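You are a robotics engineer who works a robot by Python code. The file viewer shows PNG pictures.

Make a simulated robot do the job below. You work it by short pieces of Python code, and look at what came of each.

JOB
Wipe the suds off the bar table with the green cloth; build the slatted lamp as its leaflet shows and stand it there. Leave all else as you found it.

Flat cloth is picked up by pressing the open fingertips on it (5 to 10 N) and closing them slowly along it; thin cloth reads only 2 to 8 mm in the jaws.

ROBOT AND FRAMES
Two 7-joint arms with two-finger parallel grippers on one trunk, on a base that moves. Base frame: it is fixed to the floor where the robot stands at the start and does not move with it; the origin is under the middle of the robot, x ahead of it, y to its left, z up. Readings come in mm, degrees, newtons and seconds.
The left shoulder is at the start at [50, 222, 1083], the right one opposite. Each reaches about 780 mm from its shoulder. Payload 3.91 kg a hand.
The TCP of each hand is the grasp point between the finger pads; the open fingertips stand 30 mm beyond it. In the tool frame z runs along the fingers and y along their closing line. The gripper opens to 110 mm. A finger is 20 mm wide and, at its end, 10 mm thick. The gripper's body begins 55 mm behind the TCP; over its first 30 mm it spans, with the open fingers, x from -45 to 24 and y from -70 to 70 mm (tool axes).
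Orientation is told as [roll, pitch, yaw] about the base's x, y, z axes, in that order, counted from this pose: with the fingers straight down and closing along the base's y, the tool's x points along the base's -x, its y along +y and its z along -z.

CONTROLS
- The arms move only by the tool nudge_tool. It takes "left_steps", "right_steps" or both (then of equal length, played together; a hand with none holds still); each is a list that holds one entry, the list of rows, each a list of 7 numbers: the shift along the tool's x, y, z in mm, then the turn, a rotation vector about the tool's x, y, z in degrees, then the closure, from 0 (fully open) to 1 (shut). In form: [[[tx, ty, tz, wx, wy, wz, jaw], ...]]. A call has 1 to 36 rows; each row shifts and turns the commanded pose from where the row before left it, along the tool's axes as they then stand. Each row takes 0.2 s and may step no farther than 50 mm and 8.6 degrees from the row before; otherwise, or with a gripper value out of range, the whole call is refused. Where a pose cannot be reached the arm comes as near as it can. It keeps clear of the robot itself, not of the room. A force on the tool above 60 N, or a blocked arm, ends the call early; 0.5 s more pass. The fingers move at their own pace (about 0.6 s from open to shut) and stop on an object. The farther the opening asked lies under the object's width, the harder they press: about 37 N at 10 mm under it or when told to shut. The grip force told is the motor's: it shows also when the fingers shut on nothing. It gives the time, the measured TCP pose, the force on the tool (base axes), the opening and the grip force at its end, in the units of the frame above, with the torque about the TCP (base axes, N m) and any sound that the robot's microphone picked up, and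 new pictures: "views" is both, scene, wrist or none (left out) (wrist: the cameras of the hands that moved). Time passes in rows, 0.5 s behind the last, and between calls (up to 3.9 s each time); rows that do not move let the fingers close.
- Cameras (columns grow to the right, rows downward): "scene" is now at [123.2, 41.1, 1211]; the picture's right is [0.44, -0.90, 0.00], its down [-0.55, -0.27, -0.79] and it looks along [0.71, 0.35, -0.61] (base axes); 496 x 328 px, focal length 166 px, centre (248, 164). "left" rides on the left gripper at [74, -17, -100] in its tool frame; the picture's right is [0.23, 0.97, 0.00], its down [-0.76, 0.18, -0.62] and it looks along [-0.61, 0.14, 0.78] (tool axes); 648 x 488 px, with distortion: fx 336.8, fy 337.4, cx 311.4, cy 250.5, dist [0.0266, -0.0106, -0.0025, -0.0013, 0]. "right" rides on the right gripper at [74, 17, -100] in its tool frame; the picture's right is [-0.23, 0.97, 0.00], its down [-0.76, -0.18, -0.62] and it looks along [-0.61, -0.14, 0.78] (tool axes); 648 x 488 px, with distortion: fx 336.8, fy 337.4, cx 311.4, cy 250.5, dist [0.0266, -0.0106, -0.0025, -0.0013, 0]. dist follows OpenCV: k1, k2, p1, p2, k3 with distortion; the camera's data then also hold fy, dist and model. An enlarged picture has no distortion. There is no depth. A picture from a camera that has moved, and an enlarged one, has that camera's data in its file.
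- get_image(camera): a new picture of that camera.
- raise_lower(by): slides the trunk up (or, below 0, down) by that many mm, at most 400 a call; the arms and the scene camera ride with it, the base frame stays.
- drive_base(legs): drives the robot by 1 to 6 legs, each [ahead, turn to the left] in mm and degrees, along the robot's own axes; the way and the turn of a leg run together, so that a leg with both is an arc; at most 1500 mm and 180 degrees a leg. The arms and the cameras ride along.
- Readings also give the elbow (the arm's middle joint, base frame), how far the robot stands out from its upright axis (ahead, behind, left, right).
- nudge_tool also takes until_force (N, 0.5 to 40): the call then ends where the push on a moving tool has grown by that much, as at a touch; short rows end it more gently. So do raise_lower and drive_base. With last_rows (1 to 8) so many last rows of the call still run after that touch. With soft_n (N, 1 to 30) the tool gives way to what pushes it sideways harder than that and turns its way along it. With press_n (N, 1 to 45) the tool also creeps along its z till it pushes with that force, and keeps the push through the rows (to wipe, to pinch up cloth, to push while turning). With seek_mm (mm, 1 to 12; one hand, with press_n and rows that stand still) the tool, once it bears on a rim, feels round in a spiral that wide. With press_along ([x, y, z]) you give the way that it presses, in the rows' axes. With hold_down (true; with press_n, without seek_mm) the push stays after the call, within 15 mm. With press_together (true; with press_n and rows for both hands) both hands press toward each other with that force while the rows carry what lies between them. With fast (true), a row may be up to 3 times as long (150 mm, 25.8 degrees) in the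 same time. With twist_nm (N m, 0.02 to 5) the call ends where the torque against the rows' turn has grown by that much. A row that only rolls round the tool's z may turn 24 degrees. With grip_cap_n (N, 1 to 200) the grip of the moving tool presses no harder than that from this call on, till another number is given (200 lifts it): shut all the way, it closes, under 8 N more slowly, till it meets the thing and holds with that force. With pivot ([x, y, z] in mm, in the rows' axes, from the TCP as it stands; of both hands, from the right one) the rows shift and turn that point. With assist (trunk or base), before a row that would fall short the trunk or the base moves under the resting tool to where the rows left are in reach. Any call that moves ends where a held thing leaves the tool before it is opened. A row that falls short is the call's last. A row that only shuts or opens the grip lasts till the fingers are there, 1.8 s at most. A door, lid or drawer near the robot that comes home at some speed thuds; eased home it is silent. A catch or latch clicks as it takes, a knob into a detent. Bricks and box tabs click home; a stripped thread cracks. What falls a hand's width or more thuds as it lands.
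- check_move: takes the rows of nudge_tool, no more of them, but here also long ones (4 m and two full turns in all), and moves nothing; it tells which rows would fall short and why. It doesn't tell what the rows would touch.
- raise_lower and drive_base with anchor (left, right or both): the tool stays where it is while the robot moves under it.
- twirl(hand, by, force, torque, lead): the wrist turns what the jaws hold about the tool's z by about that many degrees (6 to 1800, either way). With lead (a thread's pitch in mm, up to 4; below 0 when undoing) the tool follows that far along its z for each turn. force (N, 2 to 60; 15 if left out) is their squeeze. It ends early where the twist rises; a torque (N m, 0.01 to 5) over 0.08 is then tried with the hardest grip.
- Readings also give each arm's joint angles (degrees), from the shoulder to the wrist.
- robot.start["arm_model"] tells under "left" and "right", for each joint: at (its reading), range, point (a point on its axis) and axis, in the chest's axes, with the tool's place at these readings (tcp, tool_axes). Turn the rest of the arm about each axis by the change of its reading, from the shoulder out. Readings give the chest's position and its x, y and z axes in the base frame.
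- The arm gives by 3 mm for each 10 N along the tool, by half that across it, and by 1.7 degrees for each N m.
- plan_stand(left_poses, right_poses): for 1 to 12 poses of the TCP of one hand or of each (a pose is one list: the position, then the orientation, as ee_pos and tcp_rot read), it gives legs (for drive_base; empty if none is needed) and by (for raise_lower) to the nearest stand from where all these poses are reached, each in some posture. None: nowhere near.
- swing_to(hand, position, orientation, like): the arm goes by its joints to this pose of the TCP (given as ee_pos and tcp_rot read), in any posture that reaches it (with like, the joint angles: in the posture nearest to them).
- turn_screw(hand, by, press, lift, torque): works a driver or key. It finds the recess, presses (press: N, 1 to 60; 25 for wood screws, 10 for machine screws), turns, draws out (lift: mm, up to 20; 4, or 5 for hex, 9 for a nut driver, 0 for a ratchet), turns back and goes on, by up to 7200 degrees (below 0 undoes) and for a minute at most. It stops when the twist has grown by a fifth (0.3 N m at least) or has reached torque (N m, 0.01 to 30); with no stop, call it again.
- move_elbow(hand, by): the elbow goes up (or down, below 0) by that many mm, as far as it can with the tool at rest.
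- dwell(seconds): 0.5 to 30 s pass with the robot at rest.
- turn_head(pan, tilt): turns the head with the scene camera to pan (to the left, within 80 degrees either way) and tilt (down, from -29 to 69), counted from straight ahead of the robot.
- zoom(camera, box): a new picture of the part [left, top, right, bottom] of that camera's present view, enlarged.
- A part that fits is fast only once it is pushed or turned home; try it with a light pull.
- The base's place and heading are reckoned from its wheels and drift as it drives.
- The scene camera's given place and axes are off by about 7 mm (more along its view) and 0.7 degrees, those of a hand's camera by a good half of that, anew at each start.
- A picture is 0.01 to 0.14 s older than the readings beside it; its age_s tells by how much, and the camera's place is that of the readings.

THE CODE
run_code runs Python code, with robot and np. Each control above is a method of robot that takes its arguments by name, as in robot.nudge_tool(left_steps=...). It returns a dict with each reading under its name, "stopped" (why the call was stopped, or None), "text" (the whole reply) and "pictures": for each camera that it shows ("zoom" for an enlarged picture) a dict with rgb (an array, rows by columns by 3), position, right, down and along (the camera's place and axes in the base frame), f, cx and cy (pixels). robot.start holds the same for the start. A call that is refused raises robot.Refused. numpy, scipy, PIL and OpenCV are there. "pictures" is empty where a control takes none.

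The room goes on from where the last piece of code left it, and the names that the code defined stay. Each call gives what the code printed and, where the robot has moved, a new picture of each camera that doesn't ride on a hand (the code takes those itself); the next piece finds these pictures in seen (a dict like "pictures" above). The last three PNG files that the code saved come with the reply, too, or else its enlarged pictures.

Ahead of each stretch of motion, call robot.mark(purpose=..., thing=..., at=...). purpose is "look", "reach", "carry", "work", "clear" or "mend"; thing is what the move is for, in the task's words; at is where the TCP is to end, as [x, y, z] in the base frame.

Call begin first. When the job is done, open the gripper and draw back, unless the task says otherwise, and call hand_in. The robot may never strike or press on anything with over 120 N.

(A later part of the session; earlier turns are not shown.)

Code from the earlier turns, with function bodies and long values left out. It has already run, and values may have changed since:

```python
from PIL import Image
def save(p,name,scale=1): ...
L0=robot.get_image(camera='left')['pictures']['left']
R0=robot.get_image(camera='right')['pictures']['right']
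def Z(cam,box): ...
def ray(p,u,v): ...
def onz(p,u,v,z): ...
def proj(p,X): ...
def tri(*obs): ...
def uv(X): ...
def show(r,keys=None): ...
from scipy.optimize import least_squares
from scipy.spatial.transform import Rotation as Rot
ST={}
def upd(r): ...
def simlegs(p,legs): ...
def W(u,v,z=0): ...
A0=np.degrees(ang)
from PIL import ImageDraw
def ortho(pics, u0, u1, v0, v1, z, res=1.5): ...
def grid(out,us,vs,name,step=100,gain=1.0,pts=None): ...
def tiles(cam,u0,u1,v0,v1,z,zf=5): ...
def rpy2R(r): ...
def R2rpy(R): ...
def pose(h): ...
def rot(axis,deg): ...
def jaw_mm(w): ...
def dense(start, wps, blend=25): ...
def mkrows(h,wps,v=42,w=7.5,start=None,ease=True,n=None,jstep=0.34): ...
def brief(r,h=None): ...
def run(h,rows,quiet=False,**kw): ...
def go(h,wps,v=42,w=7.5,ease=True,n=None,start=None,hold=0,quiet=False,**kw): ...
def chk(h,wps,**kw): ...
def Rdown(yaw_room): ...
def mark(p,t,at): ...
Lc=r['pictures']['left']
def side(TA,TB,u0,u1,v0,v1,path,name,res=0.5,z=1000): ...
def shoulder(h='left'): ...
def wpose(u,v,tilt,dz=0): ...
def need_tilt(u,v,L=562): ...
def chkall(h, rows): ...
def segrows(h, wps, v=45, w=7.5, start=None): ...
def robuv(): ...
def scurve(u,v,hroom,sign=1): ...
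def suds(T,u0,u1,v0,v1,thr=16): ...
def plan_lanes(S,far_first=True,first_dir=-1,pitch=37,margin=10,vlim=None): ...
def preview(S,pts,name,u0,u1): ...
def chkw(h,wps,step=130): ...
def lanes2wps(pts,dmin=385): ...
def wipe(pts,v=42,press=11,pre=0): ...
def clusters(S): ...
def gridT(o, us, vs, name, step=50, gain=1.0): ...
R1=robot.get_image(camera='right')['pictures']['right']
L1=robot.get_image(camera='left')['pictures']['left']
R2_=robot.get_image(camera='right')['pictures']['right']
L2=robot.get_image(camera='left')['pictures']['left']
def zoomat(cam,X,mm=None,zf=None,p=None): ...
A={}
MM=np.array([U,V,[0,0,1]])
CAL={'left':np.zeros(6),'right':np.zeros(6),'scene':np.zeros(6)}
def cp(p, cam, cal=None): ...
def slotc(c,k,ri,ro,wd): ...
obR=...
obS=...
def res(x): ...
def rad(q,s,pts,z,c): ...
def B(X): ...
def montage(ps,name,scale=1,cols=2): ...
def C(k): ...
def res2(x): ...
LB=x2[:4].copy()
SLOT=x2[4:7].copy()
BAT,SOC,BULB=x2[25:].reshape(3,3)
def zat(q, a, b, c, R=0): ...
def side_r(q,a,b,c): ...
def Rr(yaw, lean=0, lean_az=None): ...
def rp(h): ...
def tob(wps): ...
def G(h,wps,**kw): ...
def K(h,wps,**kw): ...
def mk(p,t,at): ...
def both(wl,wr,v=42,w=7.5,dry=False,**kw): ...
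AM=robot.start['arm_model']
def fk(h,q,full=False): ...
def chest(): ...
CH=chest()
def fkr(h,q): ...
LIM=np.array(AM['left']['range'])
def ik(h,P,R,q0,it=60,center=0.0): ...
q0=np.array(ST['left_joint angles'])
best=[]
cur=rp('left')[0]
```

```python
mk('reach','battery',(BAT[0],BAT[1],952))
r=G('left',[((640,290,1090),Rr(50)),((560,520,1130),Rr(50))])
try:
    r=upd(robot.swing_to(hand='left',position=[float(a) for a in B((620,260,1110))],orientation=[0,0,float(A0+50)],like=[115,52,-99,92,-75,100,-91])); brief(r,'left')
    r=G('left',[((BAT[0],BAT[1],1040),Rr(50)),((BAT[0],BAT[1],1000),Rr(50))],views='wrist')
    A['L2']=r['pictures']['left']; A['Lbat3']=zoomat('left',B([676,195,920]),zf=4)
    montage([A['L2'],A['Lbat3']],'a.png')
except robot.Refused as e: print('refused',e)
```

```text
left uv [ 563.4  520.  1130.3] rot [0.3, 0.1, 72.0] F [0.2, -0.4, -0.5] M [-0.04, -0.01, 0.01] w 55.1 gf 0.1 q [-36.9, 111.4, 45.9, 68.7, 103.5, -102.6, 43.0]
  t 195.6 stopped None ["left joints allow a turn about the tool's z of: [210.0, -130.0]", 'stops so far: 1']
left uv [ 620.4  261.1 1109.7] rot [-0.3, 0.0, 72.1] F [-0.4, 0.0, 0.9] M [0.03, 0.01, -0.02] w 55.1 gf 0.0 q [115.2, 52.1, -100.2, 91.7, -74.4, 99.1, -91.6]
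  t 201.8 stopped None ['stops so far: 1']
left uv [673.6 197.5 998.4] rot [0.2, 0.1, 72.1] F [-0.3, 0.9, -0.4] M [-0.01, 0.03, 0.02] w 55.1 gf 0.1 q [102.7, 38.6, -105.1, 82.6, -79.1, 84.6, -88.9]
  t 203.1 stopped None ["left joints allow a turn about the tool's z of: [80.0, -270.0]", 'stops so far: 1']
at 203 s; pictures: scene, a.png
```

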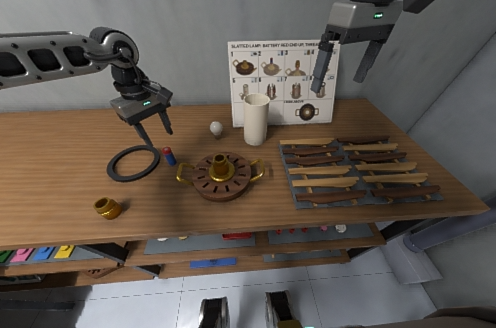

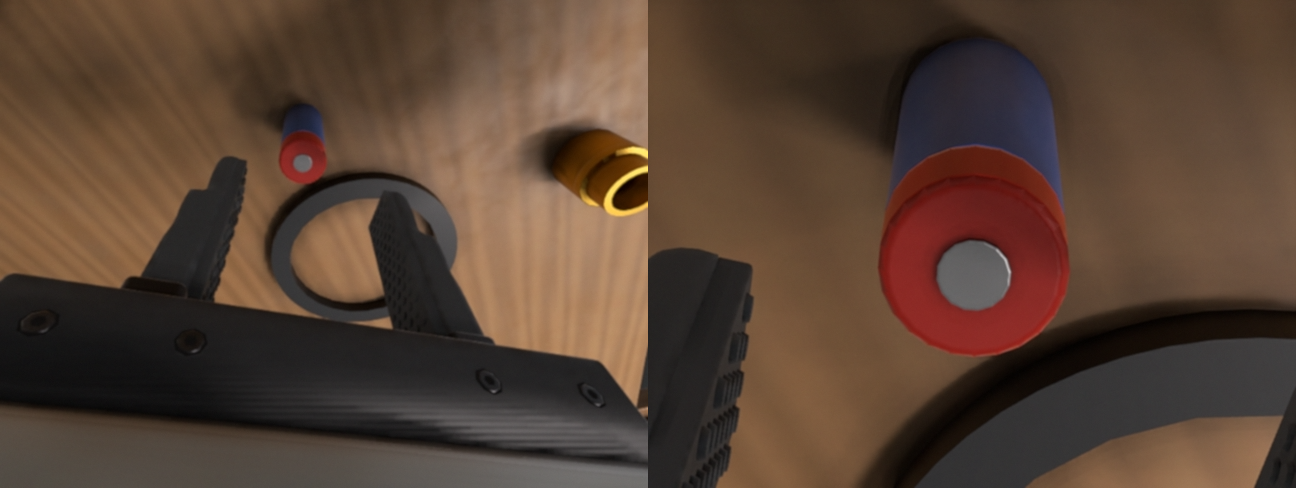

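```python
OFF={'left':np.array([74.,-17,-100]),'right':np.array([74.,17,-100])}
def camR(p): 
    R=np.array([p['right'],p['down'],p['along']],float).T; u_,s_,vt=np.linalg.svd(R); return u_@vt
for p,pos,rpy in [(L0,[386.0,360.1,1092.0],[0,0,0.1]),(Lc,B([-964.5,-685.3,1070.1]),[-0.3,-0.1,-67.9]),(L1,B([393.1,330.5,1197.3]),[0,0,64.9]),(L2,B([552.1,328.9,1142.7]),[-0.1,0.1,64.4]),(A['L1'],B([674.6,196,1009.6]),[-0.1,-0.2,72.4]),(A['L2'],B([673.6,197.5,998.4]),[0.2,0.1,72.1])]:
    R=rpy2R(rpy); print('L',R.T@(p['position']-pos),np.degrees(Rot.from_matrix(R.T@camR(p)).as_rotvec()))
for p,pos,rpy in [(R0,[402.3,14.1,1094.7],[0.1,0,0]),(R1,B([410.5,-7.6,1234.1]),[0.1,0,23.9]),(R2_,B([566,-8.3,1180]),[0.1,0,23.3]),(A['R1'],B([640.2,-249.9,1151.5]),[0.1,0,42.4])]:
    R=rpy2R(rpy); print('R',R.T@(p['position']-pos),np.degrees(Rot.from_matrix(R.T@camR(p)).as_rotvec()))
A['Lf1']=Z('left',[170,140,300,238]); A['Lf2']=Z('left',[335,175,465,273])
A['Rf1']=Z('right',[120,190,250,288]); A['Rf2']=Z('right',[410,135,540,233])
montage([A['Lf1'],A['Lf2'],A['Rf1'],A['Rf2']],'a.png')
```

```text
L [ 76.73 -17.27 -98.  ] [-32.52 -25.78  73.83]
L [  74.92  -20.67 -100.82] [-32.62 -25.71  73.83]
L [ 74.39 -16.27 -98.9 ] [-32.46 -25.83  73.83]
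L [  73.75  -15.91 -100.34] [-32.54 -25.74  73.87]
L [  76.37  -16.56 -100.54] [-32.5  -25.77  73.79]
L [ 74.79 -15.88 -99.73] [-32.58 -25.84  73.71]
R [  73.3    17.97 -100.17] [-27.45 -34.58  98.74]
R [  74.07   18.03 -101.27] [-27.38 -34.68  98.72]
R [  72.97   18.23 -100.67] [-27.4  -34.56  98.71]
R [ 74.01  18.57 -99.07] [-27.31 -34.48  98.73]
at 203 s; pictures: a.png
```

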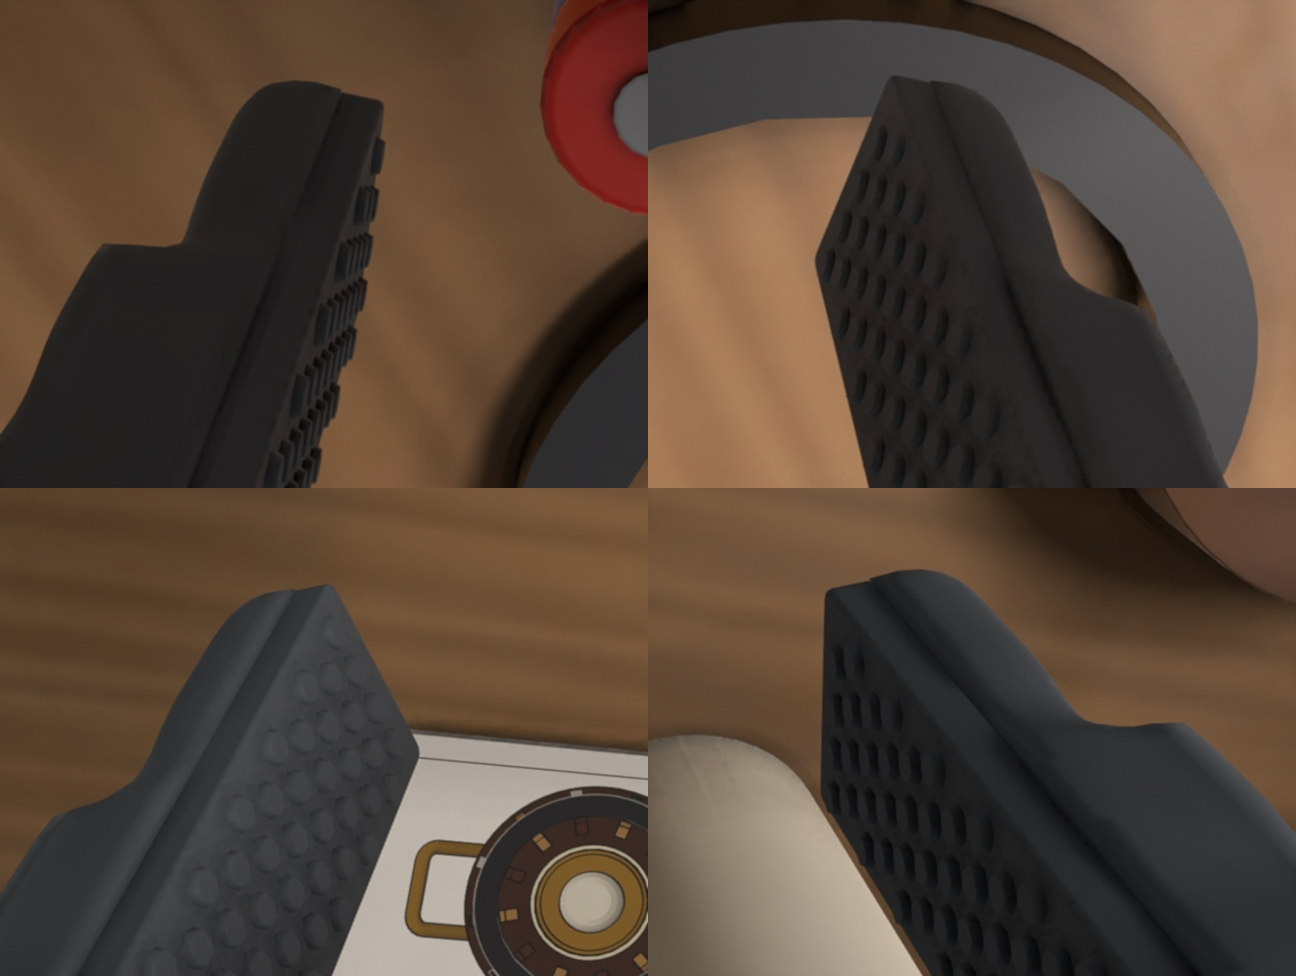

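```python
OFF={'left':np.array([74.6,-17.2,-100]),'right':np.array([74.0,17.6,-100.2])}
RM={'left':Rot.from_rotvec(np.radians([-32.54,-25.78,73.81])).as_matrix(),'right':Rot.from_rotvec(np.radians([-27.38,-34.58,98.72])).as_matrix()}
def toolof(p,h):
    R=MM@camR(p)@RM[h].T; return MM@np.array(p['position'],float)-R@OFF[h],R
CN={'S':'scene','R':'right','L':'left'}
FO=[('Lf1',55.1,-1,1,383,100),('Lf2',55.1,1,1,245,75),('Lf2',55.1,1,-1,168,262),('Rf1',109.7,-1,1,331,95),('Rf1',109.7,-1,-1,421,264),('Rf2',109.7,1,1,178,102),('Rf2',109.7,1,-1,173,312)]
SO=[('Rb',2,obR),('Sb',2.5,obS),('Rb2',1,{8:[(335,622-488),(358,591-488),(387,652-488),(409,622-488)],9:[(281,749-488),(287,723-488),(349,738-488),(356,711-488)],10:[(291,848-488),(284,829-488),(354,810-488),(348,791-488)],11:[(353,903-488),(335,895-488),(398,850-488),(381,842-488)],0:[(446,910-488),(425,913-488),(469,853-488),(448,855-488)]})]
PO={'bat':[('Sbat',229,111.5),('Rbat',1070.5-648,347),('Lbat',227.5,658.5-488),('Lbat2',314,259),('Lbat3',974-648,275)],
    'soc':[('Ssoc',844-648,622.5-488),('Lsoc',392,153),('Lsoc2',1211-648,217)],
    'bulb':[('Sbul',821.5-648,160),('Rbul',485,733-488)]}
def bundle(verbose=True):
    global LB,SLOT
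    names=list(PO)
    def rs(x):
        cal={'right':x[7:13],'scene':x[13:19],'left':x[19:25]}
        out=[x[7:10]/2.3,x[10:13]/0.25,x[13:16]/4,x[16:19]/0.42,x[19:22]/2.3,x[22:25]/0.25,(x[25:28]-[10,0.5,30])/[0.4,0.5,0.5]]
        for k,s,ob in SO:
            q=cp(A[k],CN[k[0]],cal); sg=np.sqrt(len(ob)*4)*0.35*q['f']/np.linalg.norm(q['position']-x[:3])
            rr=np.array([(proj(q,slotc(x[:4],j,*x[4:7]))-np.array(pts)/s) for j,pts in ob.items()]).reshape(-1,2)
            m=rr.mean(0); out+=[(rr-m).ravel()/0.6,m/(sg/np.sqrt(len(rr)))]
        for k,w,sy,sx,a,b in FO:
            h=CN[k[0]]; P,R=toolof(A[k],h); out.append((proj(cp(A[k],h,cal),P+R@[sx*x[25],sy*(w/2+x[26]),x[27]])-[a,b])/3)
        for i,n in enumerate(names):
            for k,a,b in PO[n]:
                q=cp(A[k],CN[k[0]],cal); X=x[28+3*i:31+3*i]
                out.append((proj(q,X)-[a,b])/max(1.5,0.35*q['f']/np.linalg.norm(q['position']-X)))
        return np.concatenate(out)
    x0=np.r_[LB,SLOT,CAL['right'],CAL['scene'],CAL['left'],10,0.5,30,np.concatenate([tri(*[(C(k),a,b) for k,a,b in PO[n]])[0] for n in names])]
    f=least_squares(rs,x0); x=f.x; sd=np.sqrt(np.diag(np.linalg.inv(f.jac.T@f.jac)))
    CAL['right']=x[7:13].copy();CAL['scene']=x[13:19].copy();CAL['left']=x[19:25].copy(); LB=x[:4].copy(); SLOT=x[4:7].copy()
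    if verbose:
        print('base',x[:7],sd[:7]);print(x[7:25].reshape(3,6),'\n',sd[7:25].reshape(3,6));print('finger',x[25:28],'rms',np.std(f.fun),np.abs(f.fun).max())
        for i,n in enumerate(names): print(n,x[28+3*i:31+3*i],sd[28+3*i:31+3*i])
    return {n:x[28+3*i:31+3*i] for i,n in enumerate(names)}
PP=bundle()
print(toolof(A['L2'],'left')[0],rp('left')[0],fkr('left',ST['left_joint angles'])[0])
```

```text
base [598.52  25.37 898.2    0.37  50.05  71.54   8.29] [0.39 0.36 0.78 0.06 0.07 0.09 0.05]
[[-2.24 -1.25 -1.16 -0.13  0.32 -0.18]
 [-2.29  0.9  -3.71 -0.22 -0.14 -0.  ]
 [-0.36  1.59  3.49 -0.2  -0.14  0.21]] 
 [[0.24 0.42 0.74 0.1  0.06 0.07]
 [1.21 1.29 0.92 0.14 0.13 0.08]
 [0.45 0.57 1.18 0.16 0.16 0.09]]
finger [ 9.99  1.51 29.95] rms 0.944738857518855 4.57354190255911
bat [677.88 196.63 929.5 ] [0.42 0.56 1.22]
soc [507.8  313.59 912.51] [0.65 0.73 1.14]
bulb [797.59  52.17 915.27] [4.41 0.94 4.74]
[672.52 198.33 998.23] [673.61 197.5  998.4 ] [675.29 195.19 999.04]
at 203 s; pictures: none, as the robot has not moved
```

```python
def hp(h): return toolof(robot.get_image(camera=h)['pictures'][h],h)
def pose(h):
    P,R=hp(h); return MM.T@P,MM.T@R
def pr(h):
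    P,R=hp(h); print('  cam-pose',h,P.round(1),'z',R[:,2].round(3),'yaw',round(float(np.degrees(np.arctan2(-R[1,0],-R[0,0]))),1)); return P,R
BAT=PP['bat']
r=G('left',[((BAT[0],BAT[1],965),Rr(50)),((BAT[0],BAT[1],946),Rr(50))],v=25); pr('left')
r=run('left',[[0,0,0,0,0,0,1]])
mk('carry','battery into the post',(LB[0],LB[1],990))
r=G('left',[((BAT[0],BAT[1],1000),Rr(50)),((660,155,1055),Rr(58)),((LB[0],LB[1],1062),Rr(80)),((LB[0],LB[1],1046),Rr(80))],views='wrist'); pr('left')
A['Lp1']=zoomat('left',B([LB[0],LB[1],960]),zf=3); A['Sp1']=zoomat('scene',B([LB[0],LB[1],965]),zf=6)
montage([r['pictures']['left'],A['Lp1'],A['Sp1']],'a.png')
```

```text
left uv [680.4 193.2 946.5] rot [0.2, 0.1, 72.1] F [0.8, 0.2, -0.8] M [0.01, 0.01, 0.01] w 55.1 gf 0.1 q [97.0, 36.9, -106.3, 80.5, -82.3, 79.3, -89.1]
  t 204.4 stopped None ["left joints allow a turn about the tool's z of: [80.0, -260.0]", 'stops so far: 1']
  cam-pose left [679.2 194.  947.1] z [-0.  0. -1.] yaw 50.0
left uv [680.5 193.  946.6] rot [0.2, 0.1, 72.2] F [-0.7, 1.0, 0.5] M [0.0, -0.01, 0.05] w 25.2 gf 37.6 q [97.0, 36.9, -106.3, 80.5, -82.3, 79.2, -89.1]
  t 204.9 stopped None ["left joints allow a turn about the tool's z of: [80.0, -260.0]", 'stops so far: 1']
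left uv [ 599.9   24.1 1045.7] rot [-0.1, -0.2, 102.5] F [0.1, 0.2, -0.6] M [-0.02, 0.0, 0.01] w 25.2 gf 37.1 q [109.8, 20.1, -102.1, 93.1, -71.9, 84.3, -30.6]
  t 206.9 stopped None ["left joints allow a turn about the tool's z of: [140.0, -230.0]", 'stops so far: 1']
  cam-pose left [ 598.3   24.1 1045.4] z [ 0.  0. -1.] yaw 80.4
at 207 s; pictures: scene, a.png
```

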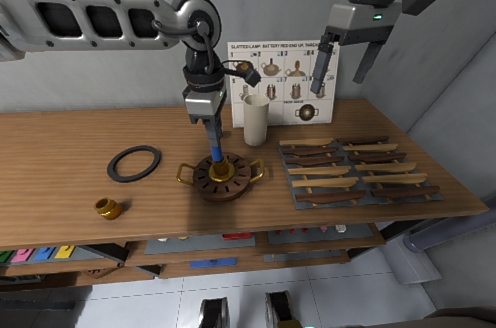

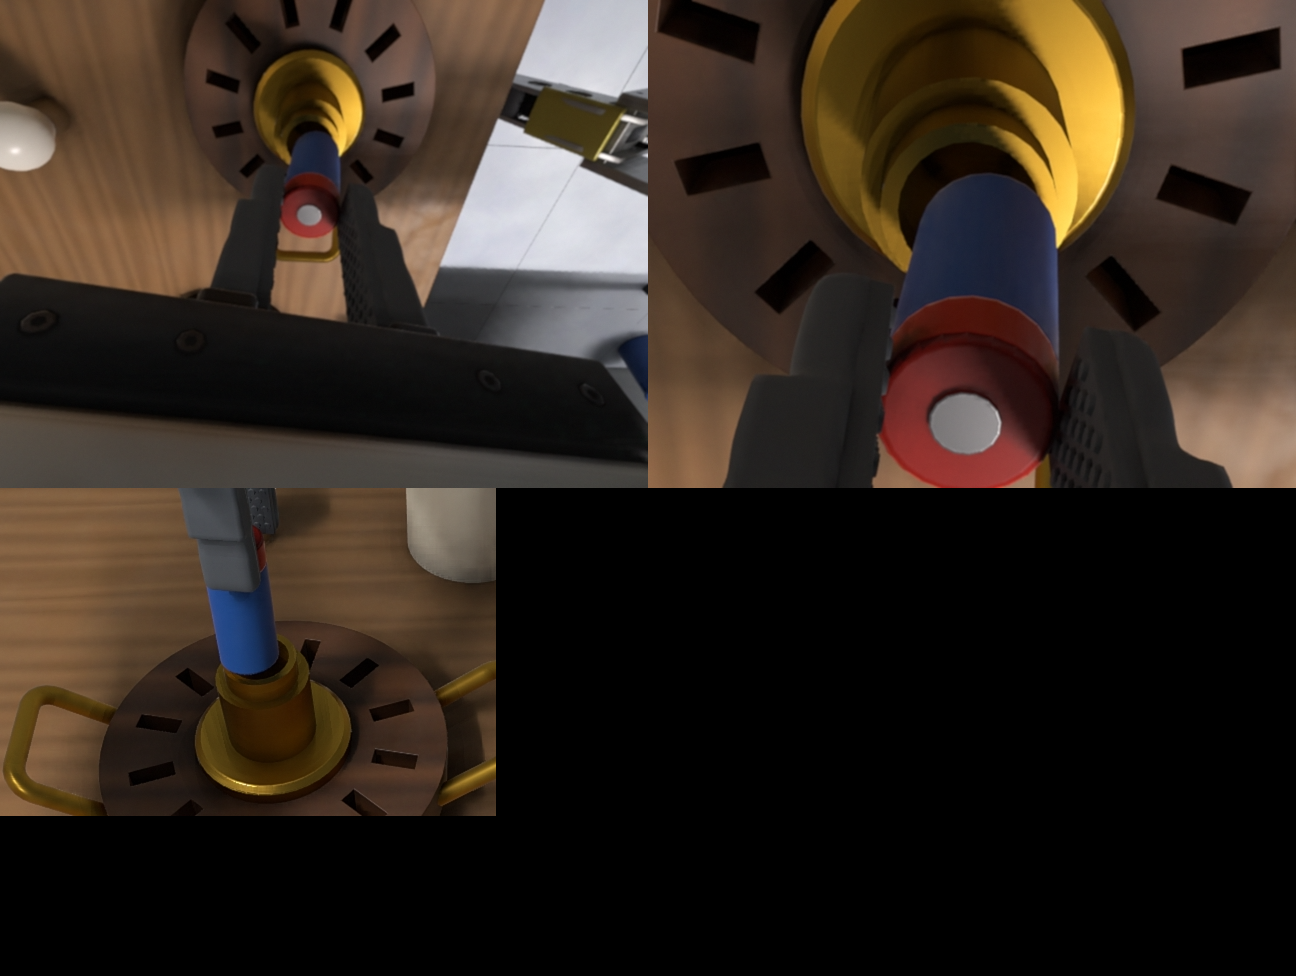

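```python
from scipy.ndimage import map_coordinates, gaussian_filter
def edgefit(q,model,x0,free,ranges=(3.0,1.2,0.7),sign=1,minc=2.0,prior=None,chan=None,name=None,keep=None):
    # model(x)->(points,normals); finds edges (dark inside -> light outside for sign=1; sign=0 either) and fits x[free]
    im=q['rgb'].astype(float); g=np.log(gaussian_filter(im.mean(2) if chan is None else chan(im),0.8)+6)
    x=np.array(x0,float); free=list(free); h,w=g.shape
    for rg in ranges:
        P,N=model(x); s=np.linspace(-rg-.4,rg+.4,int((rg+.4)*20)+1)
        uvp=proj(q,P[:,None]+s[None,:,None]*N[:,None])
        val=map_coordinates(g,[uvp[...,1]-.5,uvp[...,0]-.5],order=1,mode='nearest')
        d=(val[:,6:]-val[:,:-6]); d=np.abs(d) if sign==0 else d*sign
        i=d.argmax(1); ar=np.arange(len(P)); ok=(d[ar,i]>minc/50)&(i>0)&(i<d.shape[1]-1)&(uvp[...,0].min(1)>1)&(uvp[...,0].max(1)<w-1)&(uvp[...,1].min(1)>1)&(uvp[...,1].max(1)<h-1)
        if keep is not None: ok&=keep(P)
        E=uvp[ar,i+3]; tn=proj(q,P+N*0.5)-proj(q,P-N*0.5); tt=proj(q,P+np.cross(N,model.up)*0.5)-proj(q,P)
        n2=np.c_[tt[:,1],-tt[:,0]]; n2/=np.linalg.norm(n2,axis=1)[:,None]; n2/=np.abs((n2*tn).sum(1))[:,None]
        def rs(y):
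            xx=x.copy(); xx[free]=y; r_=((proj(q,model(xx)[0])-E)*n2).sum(1)[ok]/0.15
            return r_ if prior is None else np.r_[r_,(y-np.array(x0)[free])/np.array(prior)]
        f=least_squares(rs,x[free],loss='cauchy',f_scale=max(rg/1.0,1)); x[free]=f.x
    inl=np.abs(f.fun[:ok.sum()])<2
    if name:
        I=Image.fromarray(np.clip(q['rgb']*1.4,0,255).astype(np.uint8)); dr=ImageDraw.Draw(I)
        for a,b in proj(q,model(x)[0]): dr.point((a-.5,b-.5),fill=(0,255,0))
        edgefit.img=I
    return x,int(inl.sum()),int(ok.sum())
def basemodel(x,ks=range(12)):
    P=[];N=[]; ri,ro,wd=SLOT
    for k in ks:
        ph=np.radians(x[3]+15+30*k); e=np.array([np.cos(ph),np.sin(ph),0]); t=np.array([-e[1],e[0],0]); c=np.array(x[:3])
        for r_ in np.linspace(ri+2,ro-2,7):
            P+=[c+e*r_+t*wd/2,c+e*r_-t*wd/2];N+=[t,-t]
        for s in (-2.2,0,2.2):
            P+=[c+e*ro+t*s,c+e*ri+t*s];N+=[e,-e]
    return np.array(P),np.array(N)
basemodel.up=np.array([0,0,1.])
def atz_tool(p,h,a,b,z):
    # pixel -> point in the tool frame at tool z
    q=cp(p,h); P,R=toolof(p,h); o,d=ray(q,a,b); o=R.T@(o-P); d=R.T@d; return o+d*(z-o[2])/d[2]
A['Lp2']=Z('left',[160,0,460,226])
for k in ('Lp1','Lp2','Sp1'):
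    print(k,edgefit(C(k),basemodel,LB,[0,1,2,3],name=1,prior=[3,3,3,1]))
    if k=='Lp2': edgefit.img.resize((1296,976)).save('a.png')
print('battery in tool',atz_tool(A['Lp1'],'left',965-648,423,17.6))
q=C('Lp1'); P,R=toolof(A['Lp1'],'left')
print('bottom near edge',atz_tool(A['Lp1'],'left',988-648,174,17.6+63))
print(tri((C('Rb'),653/2,596/2),(C('Sb'),590/2.5,172/2.5)))
```

```text
Lp1 (array([599.92,  24.4 , 897.95,   0.12]), 117, 125)
Lp2 (array([599.81,  24.52, 897.89,   0.09]), 177, 193)
Sp1 (array([599.12,  26.08, 897.3 ,   0.36]), 129, 155)
battery in tool [-1.78 -1.09 17.6 ]
bottom near edge [10.23  0.08 80.6 ]
(array([598.52,  25.47, 957.55]), [0.1, 0.1])
at 207 s; pictures: a.png
```

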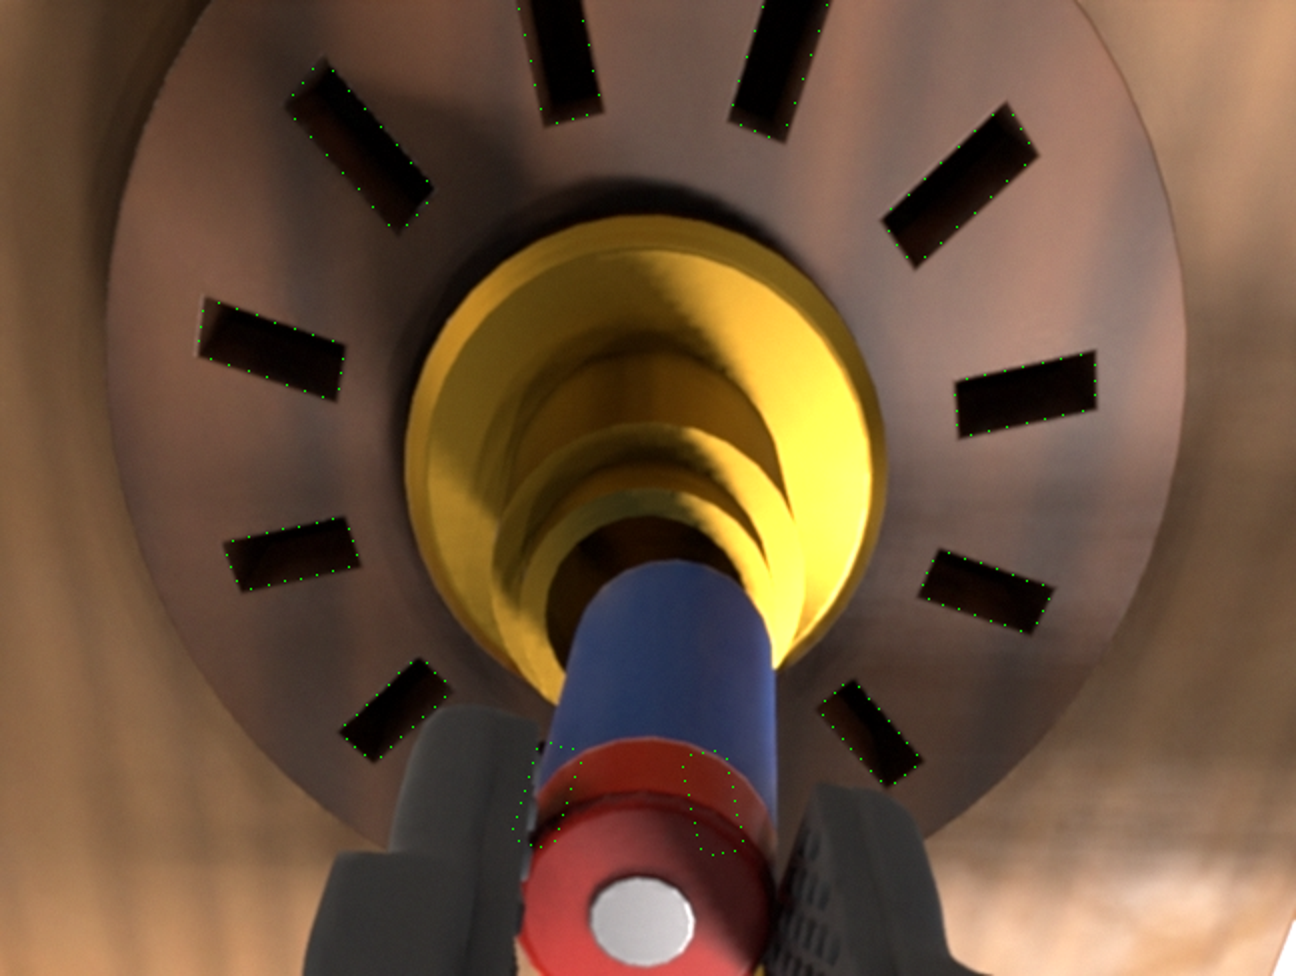

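```python
print(atz_tool(A['Lp2'],'left',535/2,718/2,30),atz_tool(A['Lp2'],'left',820/2,785/2,30))
def circ_tool(p,h,pts,z,s=1,R=None):
    X=np.array([atz_tool(p,h,a/s,b/s,z)[:2] for a,b in pts])
    if R is None: f=least_squares(lambda c:np.linalg.norm(X-c[:2],axis=1)-c[2],[0,0,12])
    else: f=least_squares(lambda c:np.linalg.norm(X-c[:2],axis=1)-R,[0,0])
    return f.x,np.abs(f.fun).max().round(2)
bot=[(591,604),(610,579),(640,564),(675,560),(712,567),(742,588),(761,618)]
red=[(545,785),(575,755),(610,742),(650,737),(695,744),(735,765),(768,805)]
for z in (78,81,84): print(z,circ_tool(A['Lp2'],'left',bot,z,2),circ_tool(A['Lp2'],'left',bot,z,2,12.2))
for z in (28,31,34): print(z,circ_tool(A['Lp2'],'left',red,z,2))
P,R=toolof(A['Lp2'],'left'); print('post in tool',R.T@(np.array([599.85,24.45,957.3])-P))
```

```text
[ 10.2  -14.09  30.  ] [ 9.46 14.09 30.  ]
78 (array([-0.3 ,  2.13, 11.94]), np.float64(0.19)) (array([-0.61,  2.18]), np.float64(0.22))
81 (array([-1.52,  2.46, 12.15]), np.float64(0.19)) (array([-1.58,  2.46]), np.float64(0.19))
84 (array([-2.73,  2.78, 12.35]), np.float64(0.19)) (array([-2.55,  2.75]), np.float64(0.21))
28 (array([-0.65, -0.59, 12.68]), np.float64(0.18))
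31 (array([-2.36, -0.2 , 12.98]), np.float64(0.19))
34 (array([-4.07,  0.18, 13.28]), np.float64(0.19))
post in tool [-0.45 -1.26 88.07]
at 207 s; pictures: none, as the robot has not moved
```

```python
def align(R,a,target=np.array([0,0,-1.])):
    w=R@(np.array(a,float)/np.linalg.norm(a)); ax=np.cross(w,target); n=np.linalg.norm(ax)
    return R if n<1e-9 else Rot.from_rotvec(ax/n*np.arcsin(n)).as_matrix()@R
def SB(P,R): return (MM.T@P,MM.T@R)
Rn=align(R,[0.0,0.056,1]); b=np.array([-1.5,2.4,81])
T=lambda z:np.array([599.85,24.45,z])-Rn@b
r=G('left',[(T(961),Rn)],start=SB(P,R),n=2,quiet=True)
r=G('left',[(T(907.5),Rn)],start=SB(T(961),Rn),v=5,ease=False,until_force=4,views='wrist'); pr('left')
montage([r['pictures']['left'],zoomat('scene',B([LB[0],LB[1],965]),zf=6)],'a.png')
```

```text
left uv [ 600.    23.8 1041.8] rot [-3.2, 0.1, 102.5] F [0.0, -0.1, 0.0] M [0.01, 0.02, -0.04] w 24.8 gf 37.2 q [109.9, 21.2, -102.3, 96.1, -74.8, 81.9, -28.7]
  t 208.5 stopped stopped in row 2 (left hand): the force on the tool changed by as much as was asked; the commanded pose now lies on the row's line, as far along as the tool got ["left joints allow a turn about the tool's z of: [140.0, -230.0]", 'stops so far: 1', "stopped in row 2 (left hand): the force on the tool changed by as much as was asked; the commanded pose now lies on the row's line, as far along as the tool got"]
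  cam-pose left [ 598.    24.6 1041.9] z [ 0.06 -0.01 -1.  ] yaw 80.2
at 209 s; pictures: scene, a.png
```

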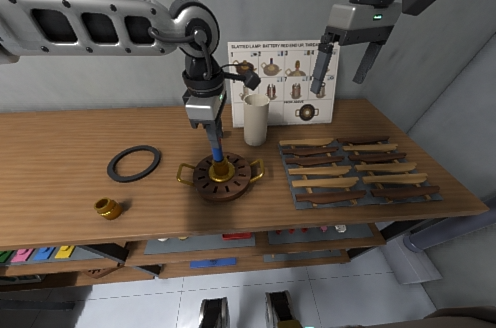

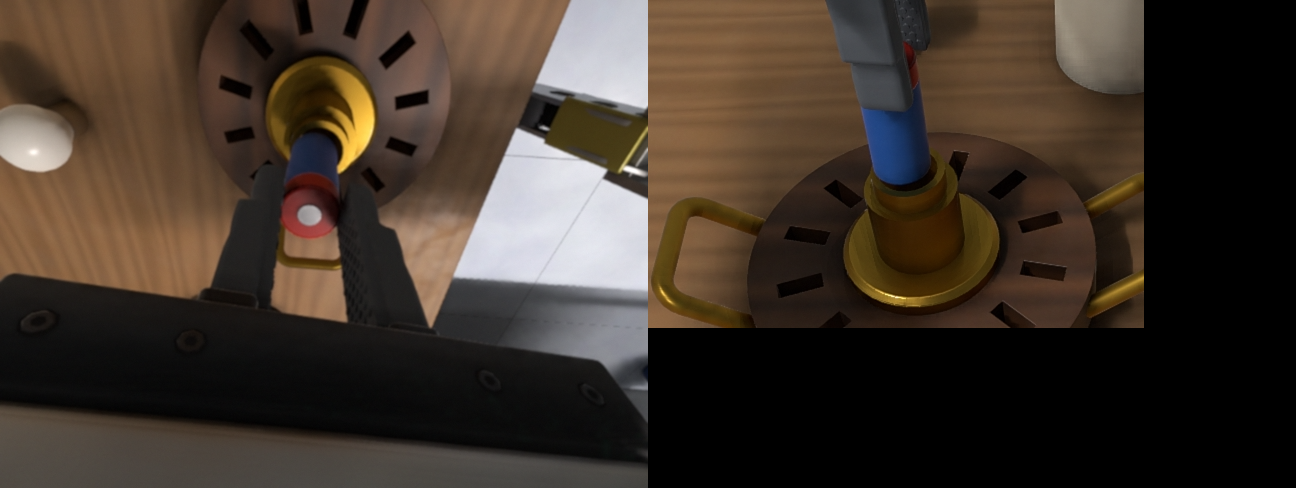

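```python
A['Lp3']=Z('left',[160,0,460,226]); print(edgefit(C('Lp3'),basemodel,LB,[0,1,2,3],name=1,prior=[3,3,3,1]))
A['Lp4']=Z('left',[240,110,400,230]); save(A['Lp4'],'a.png',2)
```

```text
(array([598.7 ,  25.81, 898.8 ,   0.03]), 172, 189)
at 209 s; pictures: a.png
```

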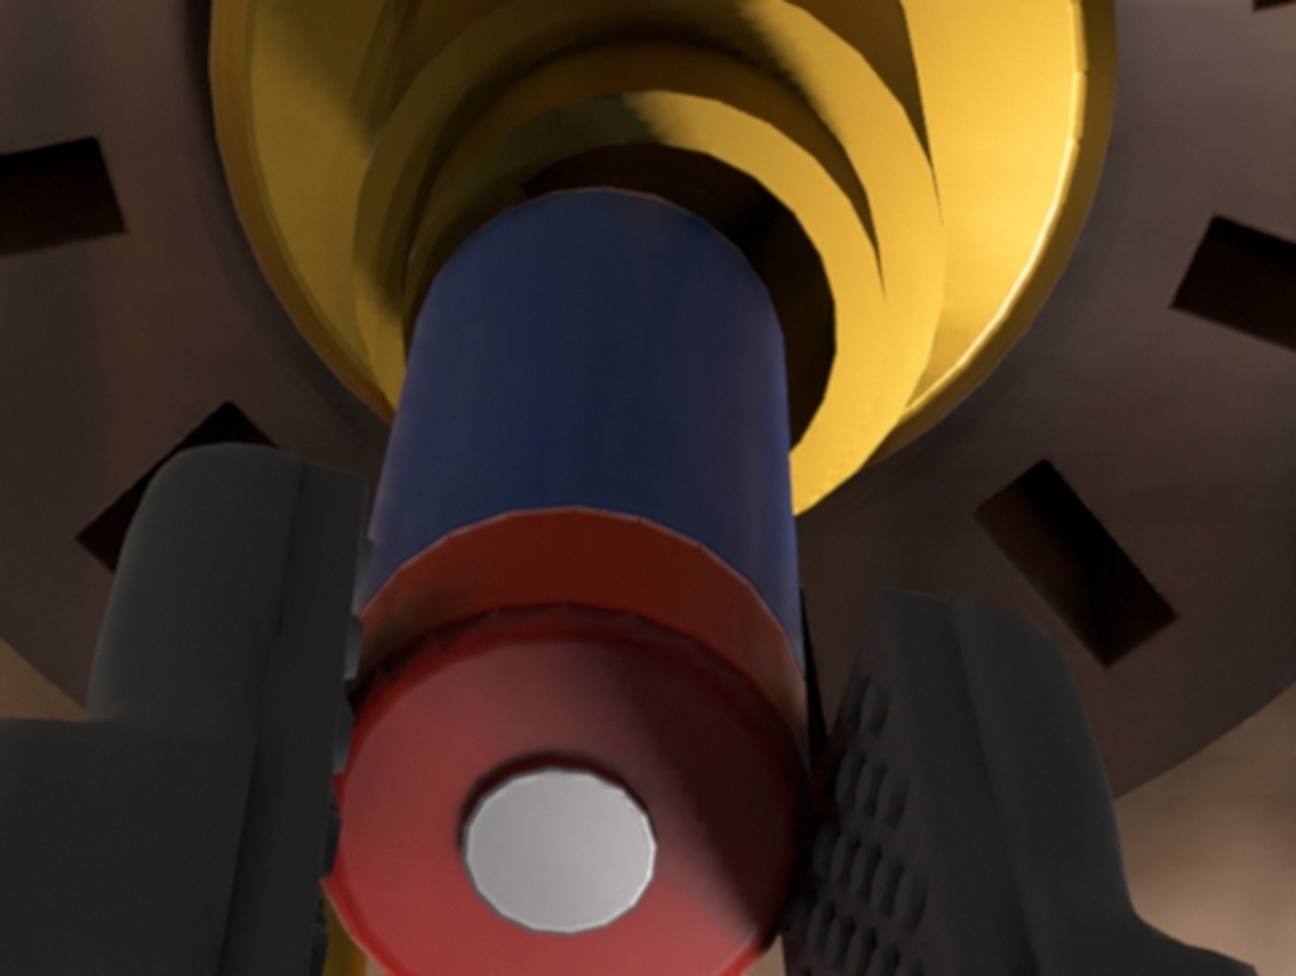

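```python
bot=[(425,290),(470,232),(530,197),(600,187),(665,200),(730,245),(775,315)]
for z in (79,81,83): print(z,circ_tool(A['Lp4'],'left',bot,z,2))
for z in (15,17.6,20): print(atz_tool(A['Lp4'],'left',560/2,851/2,z))
P,R=toolof(A['Lp4'],'left'); post=R.T@(np.array([598.7,25.81,958.1])-P); print('post in tool',post)
bore=[(525,185),(580,152),(650,142),(720,158),(790,215),(828,285),(835,350),(815,420)]
print(circ_tool(A['Lp4'],'left',bore,post[2],2))
```

```text
79 (array([-2.61,  1.38, 12.74]), np.float64(0.12))
81 (array([-3.44,  1.58, 12.89]), np.float64(0.12))
83 (array([-4.28,  1.79, 13.03]), np.float64(0.12))
[-0.23 -1.25 15.  ]
[-1.87 -0.89 17.6 ]
[-3.38 -0.56 20.  ]
post in tool [-1.48  4.24 83.66]
(array([-1.64,  4.37, 13.63]), np.float64(0.22))
at 209 s; pictures: none, as the robot has not moved
```

```python
Rn=align(R,[-0.01,0.035,1]); b=np.array([-2.6,1.4,80])
T=lambda z:np.array([598.7,25.81,z])-Rn@b
r=G('left',[(T(960.5),Rn)],start=SB(P,R),n=1,quiet=True)
r=run('left',[[0,0,0,0,0,0,1]]*3,press_n=5,seek_mm=4,views='wrist'); pr('left')
montage([r['pictures']['left'],zoomat('scene',B([LB[0],LB[1],965]),zf=6)],'a.png')
```

```text
left uv [ 598.8   18.4 1018.4] rot [0.2, 1.2, 102.6] F [1.0, 1.1, -0.5] M [-0.02, -0.05, -0.05] w 24.7 gf 37.3 q [106.3, 20.1, -102.8, 93.5, -74.3, 81.4, -30.2]
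  t 215.7 stopped stopped in row 3 (left hand): it sank and bears again, or is held from two sides; the commanded pose is now the measured one ["left joints allow a turn about the tool's z of: [140.0, -230.0]", 'the left tool went since the first touch: [2.2, -1.8, -23.5]', 'stops so far: 1', 'stopped in row 3 (left hand): it sank and bears again, or is held from two sides; the commanded pose is now the measured one']
  cam-pose left [ 597.8   20.4 1018.5] z [-0.01 -0.02 -1.  ] yaw 80.4
at 216 s; pictures: scene, a.png
```

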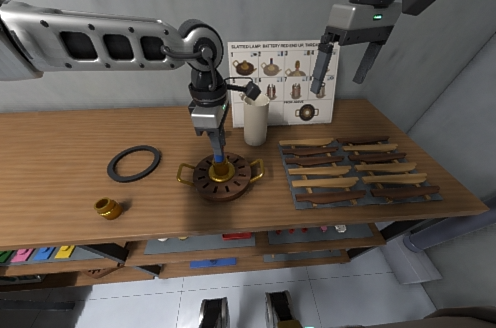

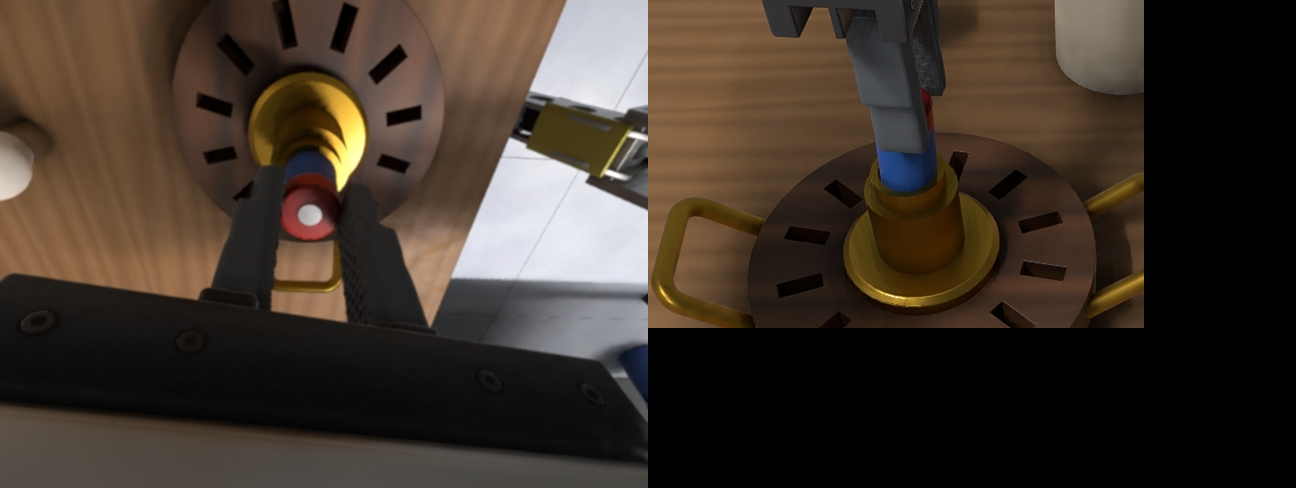

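```python
def seebase(h,box=None,ks=range(12),x0=None,name=None,ranges=(3.0,1.2,0.7)):
    p=Z(h,box or [160,0,460,226]); m=lambda x:basemodel(x,ks); m.up=basemodel.up
    x,ni,n=edgefit(cp(p,h),m,LB if x0 is None else x0,[0,1,2,3],name=1,prior=[3,3,3,1],ranges=ranges); P,R=toolof(p,h)
    print('base seen at',x.round(2),ni,'/',n,'| hand',P.round(1),R[:,2].round(3))
    if name: edgefit.img.resize((972,732)).save(name)
    return x,P,R,p
x,P,R,p=seebase('left')
Rn=align(R,[0,0,1]); b=np.array([-1.8,-0.7,17.6]); T=lambda z:np.array([x[0],x[1],z])-Rn@b
r=G('left',[(T(P[2]-17.6-3),Rn),(T(x[2]+59.3+13.5),Rn)],start=SB(P,R),v=4,w=0.8,ease=False,until_force=6,views='wrist'); pr('left')
montage([r['pictures']['left'],zoomat('scene',B([LB[0],LB[1],965]),zf=6)],'a.png')
```

```text
base seen at [598.29  25.06 899.29   0.16] 155 / 168 | hand [ 597.8   20.4 1018.5] [-0.01 -0.02 -1.  ]
left uv [599.   20.7 992.2] rot [-0.1, 0.1, 102.6] F [0.0, 1.0, 5.3] M [0.07, -0.15, -0.02] w 24.4 gf 36.7 q [104.0, 19.8, -104.7, 94.4, -77.4, 79.3, -29.0]
  t 217.7 stopped None ["left joints allow a turn about the tool's z of: [140.0, -220.0]", 'stops so far: 1']
  cam-pose left [597.6  23.3 992.2] z [ 0. -0. -1.] yaw 80.4
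at 218 s; pictures: scene, a.png
```

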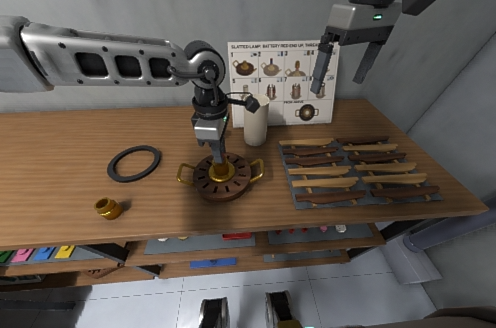

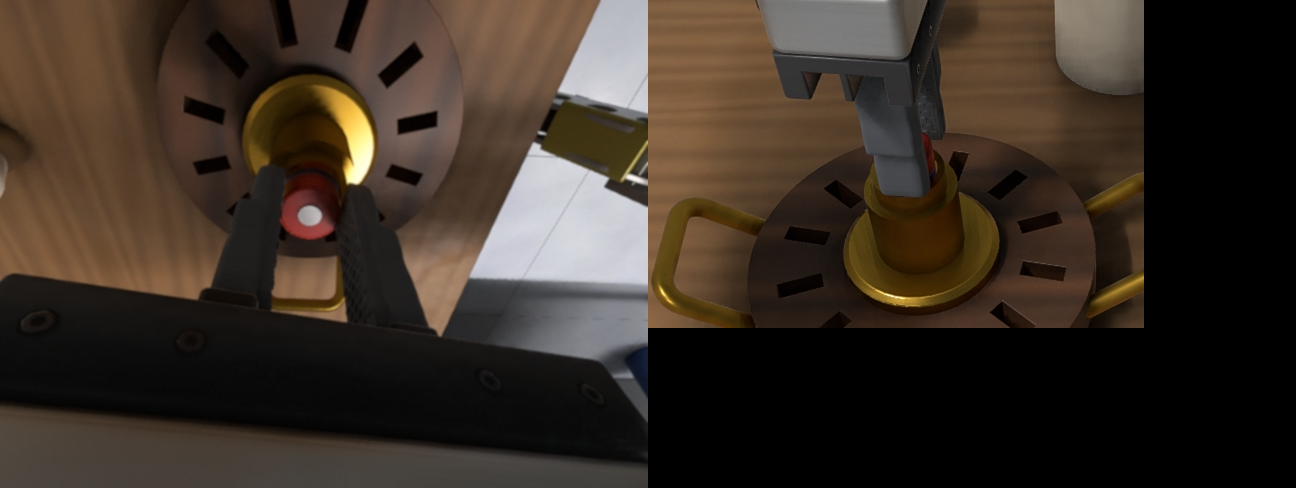

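```python
SOC=PP['soc']; P,R=hp('left')
mk('clear','battery',(P[0],P[1],1040))
r=G('left',[(P+[0,0,1],R,jaw_mm(50))],n=1,quiet=True)
mk('reach','brass socket',(SOC[0],SOC[1],903))
r=G('left',[((P[0],P[1],1035),Rr(85),jaw_mm(72)),((530,260,1020),Rr(150)),((SOC[0],SOC[1],965),Rr(170))],w=8.2,views='wrist'); pr('left')
A['Lsoc3']=zoomat('left',B(SOC-[0,0,15]),zf=3); A['Sp2']=zoomat('scene',B([LB[0],LB[1],940]),zf=6)
montage([r['pictures']['left'],A['Lsoc3'],A['Sp2']],'a.png')
```

```text
left uv [509.7 311.9 964.4] rot [0.1, -0.1, -167.7] F [0.2, -0.3, 0.8] M [0.0, 0.0, 0.01] w 72.6 gf 0.0 q [112.9, 78.0, -117.5, 121.0, -88.4, 83.3, 30.7]
  t 221.8 stopped None ["left joints allow a turn about the tool's z of: [200.0, -140.0]", 'stops so far: 1']
  cam-pose left [507.3 312.9 964.8] z [-0. -0. -1.] yaw 170.1
at 222 s; pictures: scene, a.png
```

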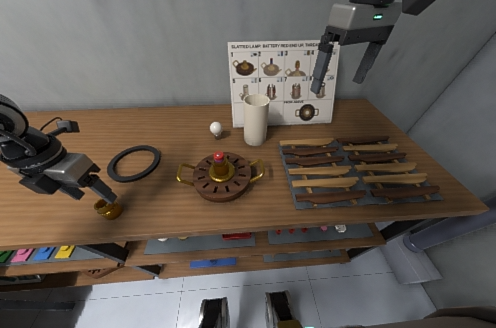

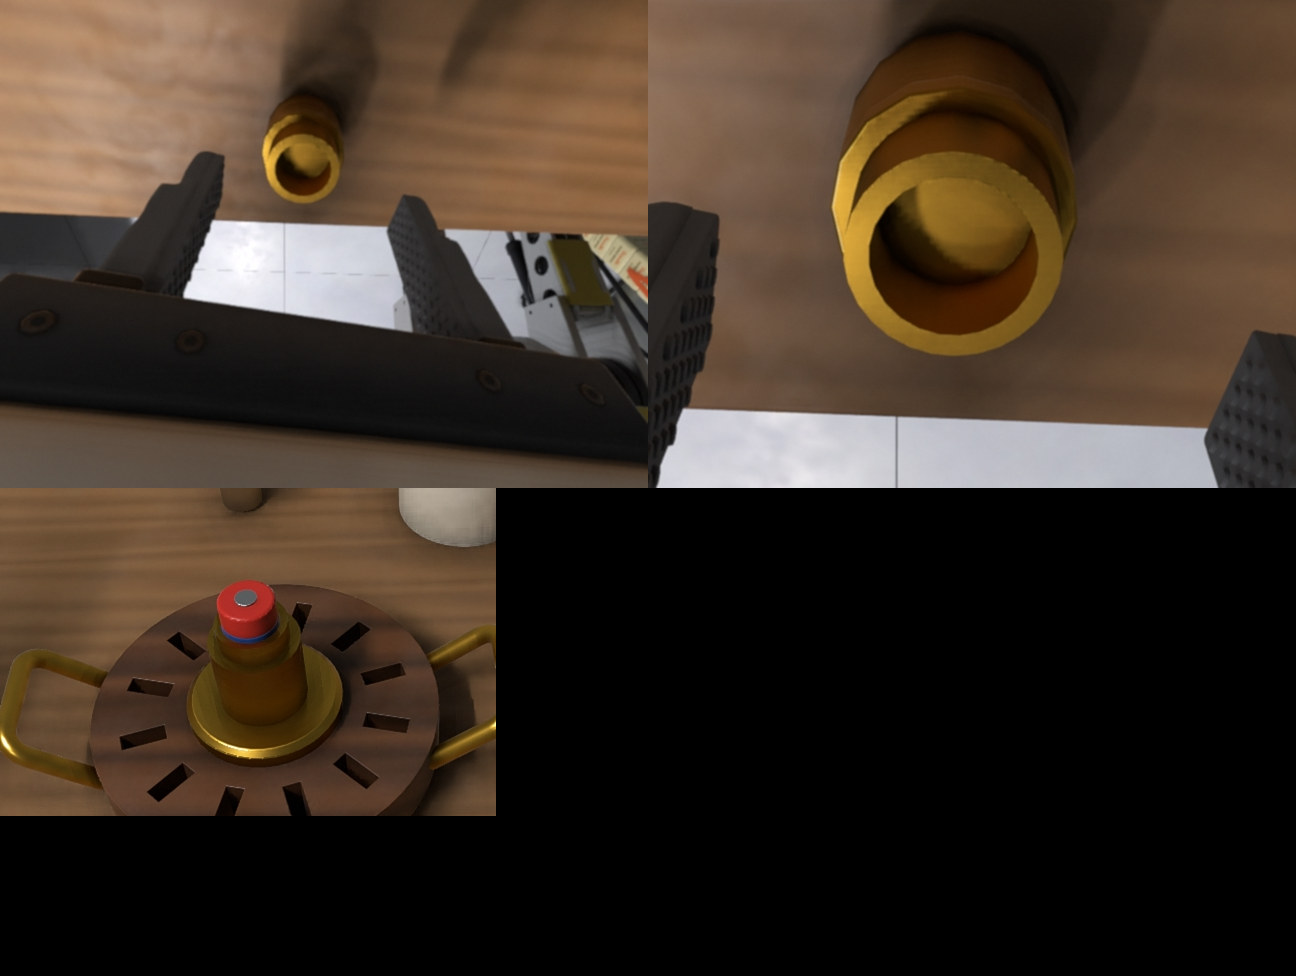

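```python
def circmodel(radii,n=40):
    # radii: list of (r,dz,sign); x=(u,v,z)
    def m(x):
        a=np.linspace(0,2*np.pi,n,endpoint=False); E=np.c_[np.cos(a),np.sin(a),0*a]
        return np.vstack([np.array(x[:3])+[0,0,dz]+E*(r_+(x[3+i] if len(x)>3+i else 0)) for i,(r_,dz,s) in enumerate(radii)]),np.vstack([E*s for r_,dz,s in radii])
    m.up=np.array([0,0,1.]); return m
PO['soc'].append(('Lsoc3',954-648,252))
q=C('Lsoc3'); x0=onz(q,954-648,252,SOC[2])
xs,ni,n=edgefit(q,circmodel([(13.5,0,1),(17.5,0,-1)]),np.r_[x0,0,0],[0,1,3,4],ranges=(1.5,0.8),name=1); print(xs,ni,n); edgefit.img.save('b.png')
P,R=toolof(A['Lsoc3'],'left')
r=G('left',[((xs[0],xs[1],935),Rr(170)),((xs[0],xs[1],902),Rr(170))],start=SB(P,R),v=25); pr('left')
r=run('left',[[0,0,0,0,0,0,1]])
A['Lsoc4']=Z('left',[220,150,400,286])
mk('carry','brass socket onto the post',(LB[0],LB[1],995))
r=G('left',[((xs[0],xs[1],950),Rr(170)),((525,250,1020),Rr(195)),((LB[0],LB[1],1035),Rr(255)),((LB[0],LB[1],1020),Rr(255))],w=8.2,views='wrist'); pr('left')
A['Lsoc5']=Z('left',[220,150,400,286])
x,P,R,p=seebase('left',name=None)
montage([A['Lsoc4'],A['Lsoc5'],edgefit.img,zoomat('scene',B([LB[0],LB[1],965]),zf=6)],'a.png')
```

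```text
[508.08 317.21 912.51  -0.02   0.09] 71 74
left uv [509.8 315.9 902.9] rot [0.1, -0.1, -168.0] F [0.2, -0.3, -0.2] M [0.0, -0.02, -0.02] w 72.6 gf 0.0 q [107.0, 76.2, -124.3, 118.6, -94.9, 72.6, 30.8]
  t 223.0 stopped None ["left joints allow a turn about the tool's z of: [200.0, -140.0]", 'stops so far: 1']
  cam-pose left [507.1 317.7 903.1] z [-0. -0. -1.] yaw 170.0
left uv [509.9 316.  902.9] rot [0.0, -0.1, -168.0] F [-0.3, 0.3, -1.1] M [-0.02, 0.03, 0.01] w 41.5 gf 36.7 q [107.0, 76.2, -124.2, 118.6, -95.1, 72.6, 30.8]
  t 224.0 stopped None ["left joints allow a turn about the tool's z of: [200.0, -140.0]", 'stops so far: 1']
left uv [ 601.4   25.5 1020.1] rot [0.0, 0.0, -82.9] F [-1.0, 0.0, -1.1] M [-0.01, -0.02, 0.0] w 41.5 gf 37.5 q [113.3, 18.5, -111.3, 93.5, -68.2, 76.1, 141.9]
  t 227.1 stopped None ["left joints allow a turn about the tool's z of: [310.0, -50.0]", 'stops so far: 1']
  cam-pose left [ 598.9   25.2 1021.4] z [-0. -0. -1.] yaw -105.2
base seen at [595.8   27.41 900.52  -0.05] 129 / 142 | hand [ 598.9   25.2 1021.4] [-0. -0. -1.]
at 227 s; pictures: scene, b.png, a.png
```

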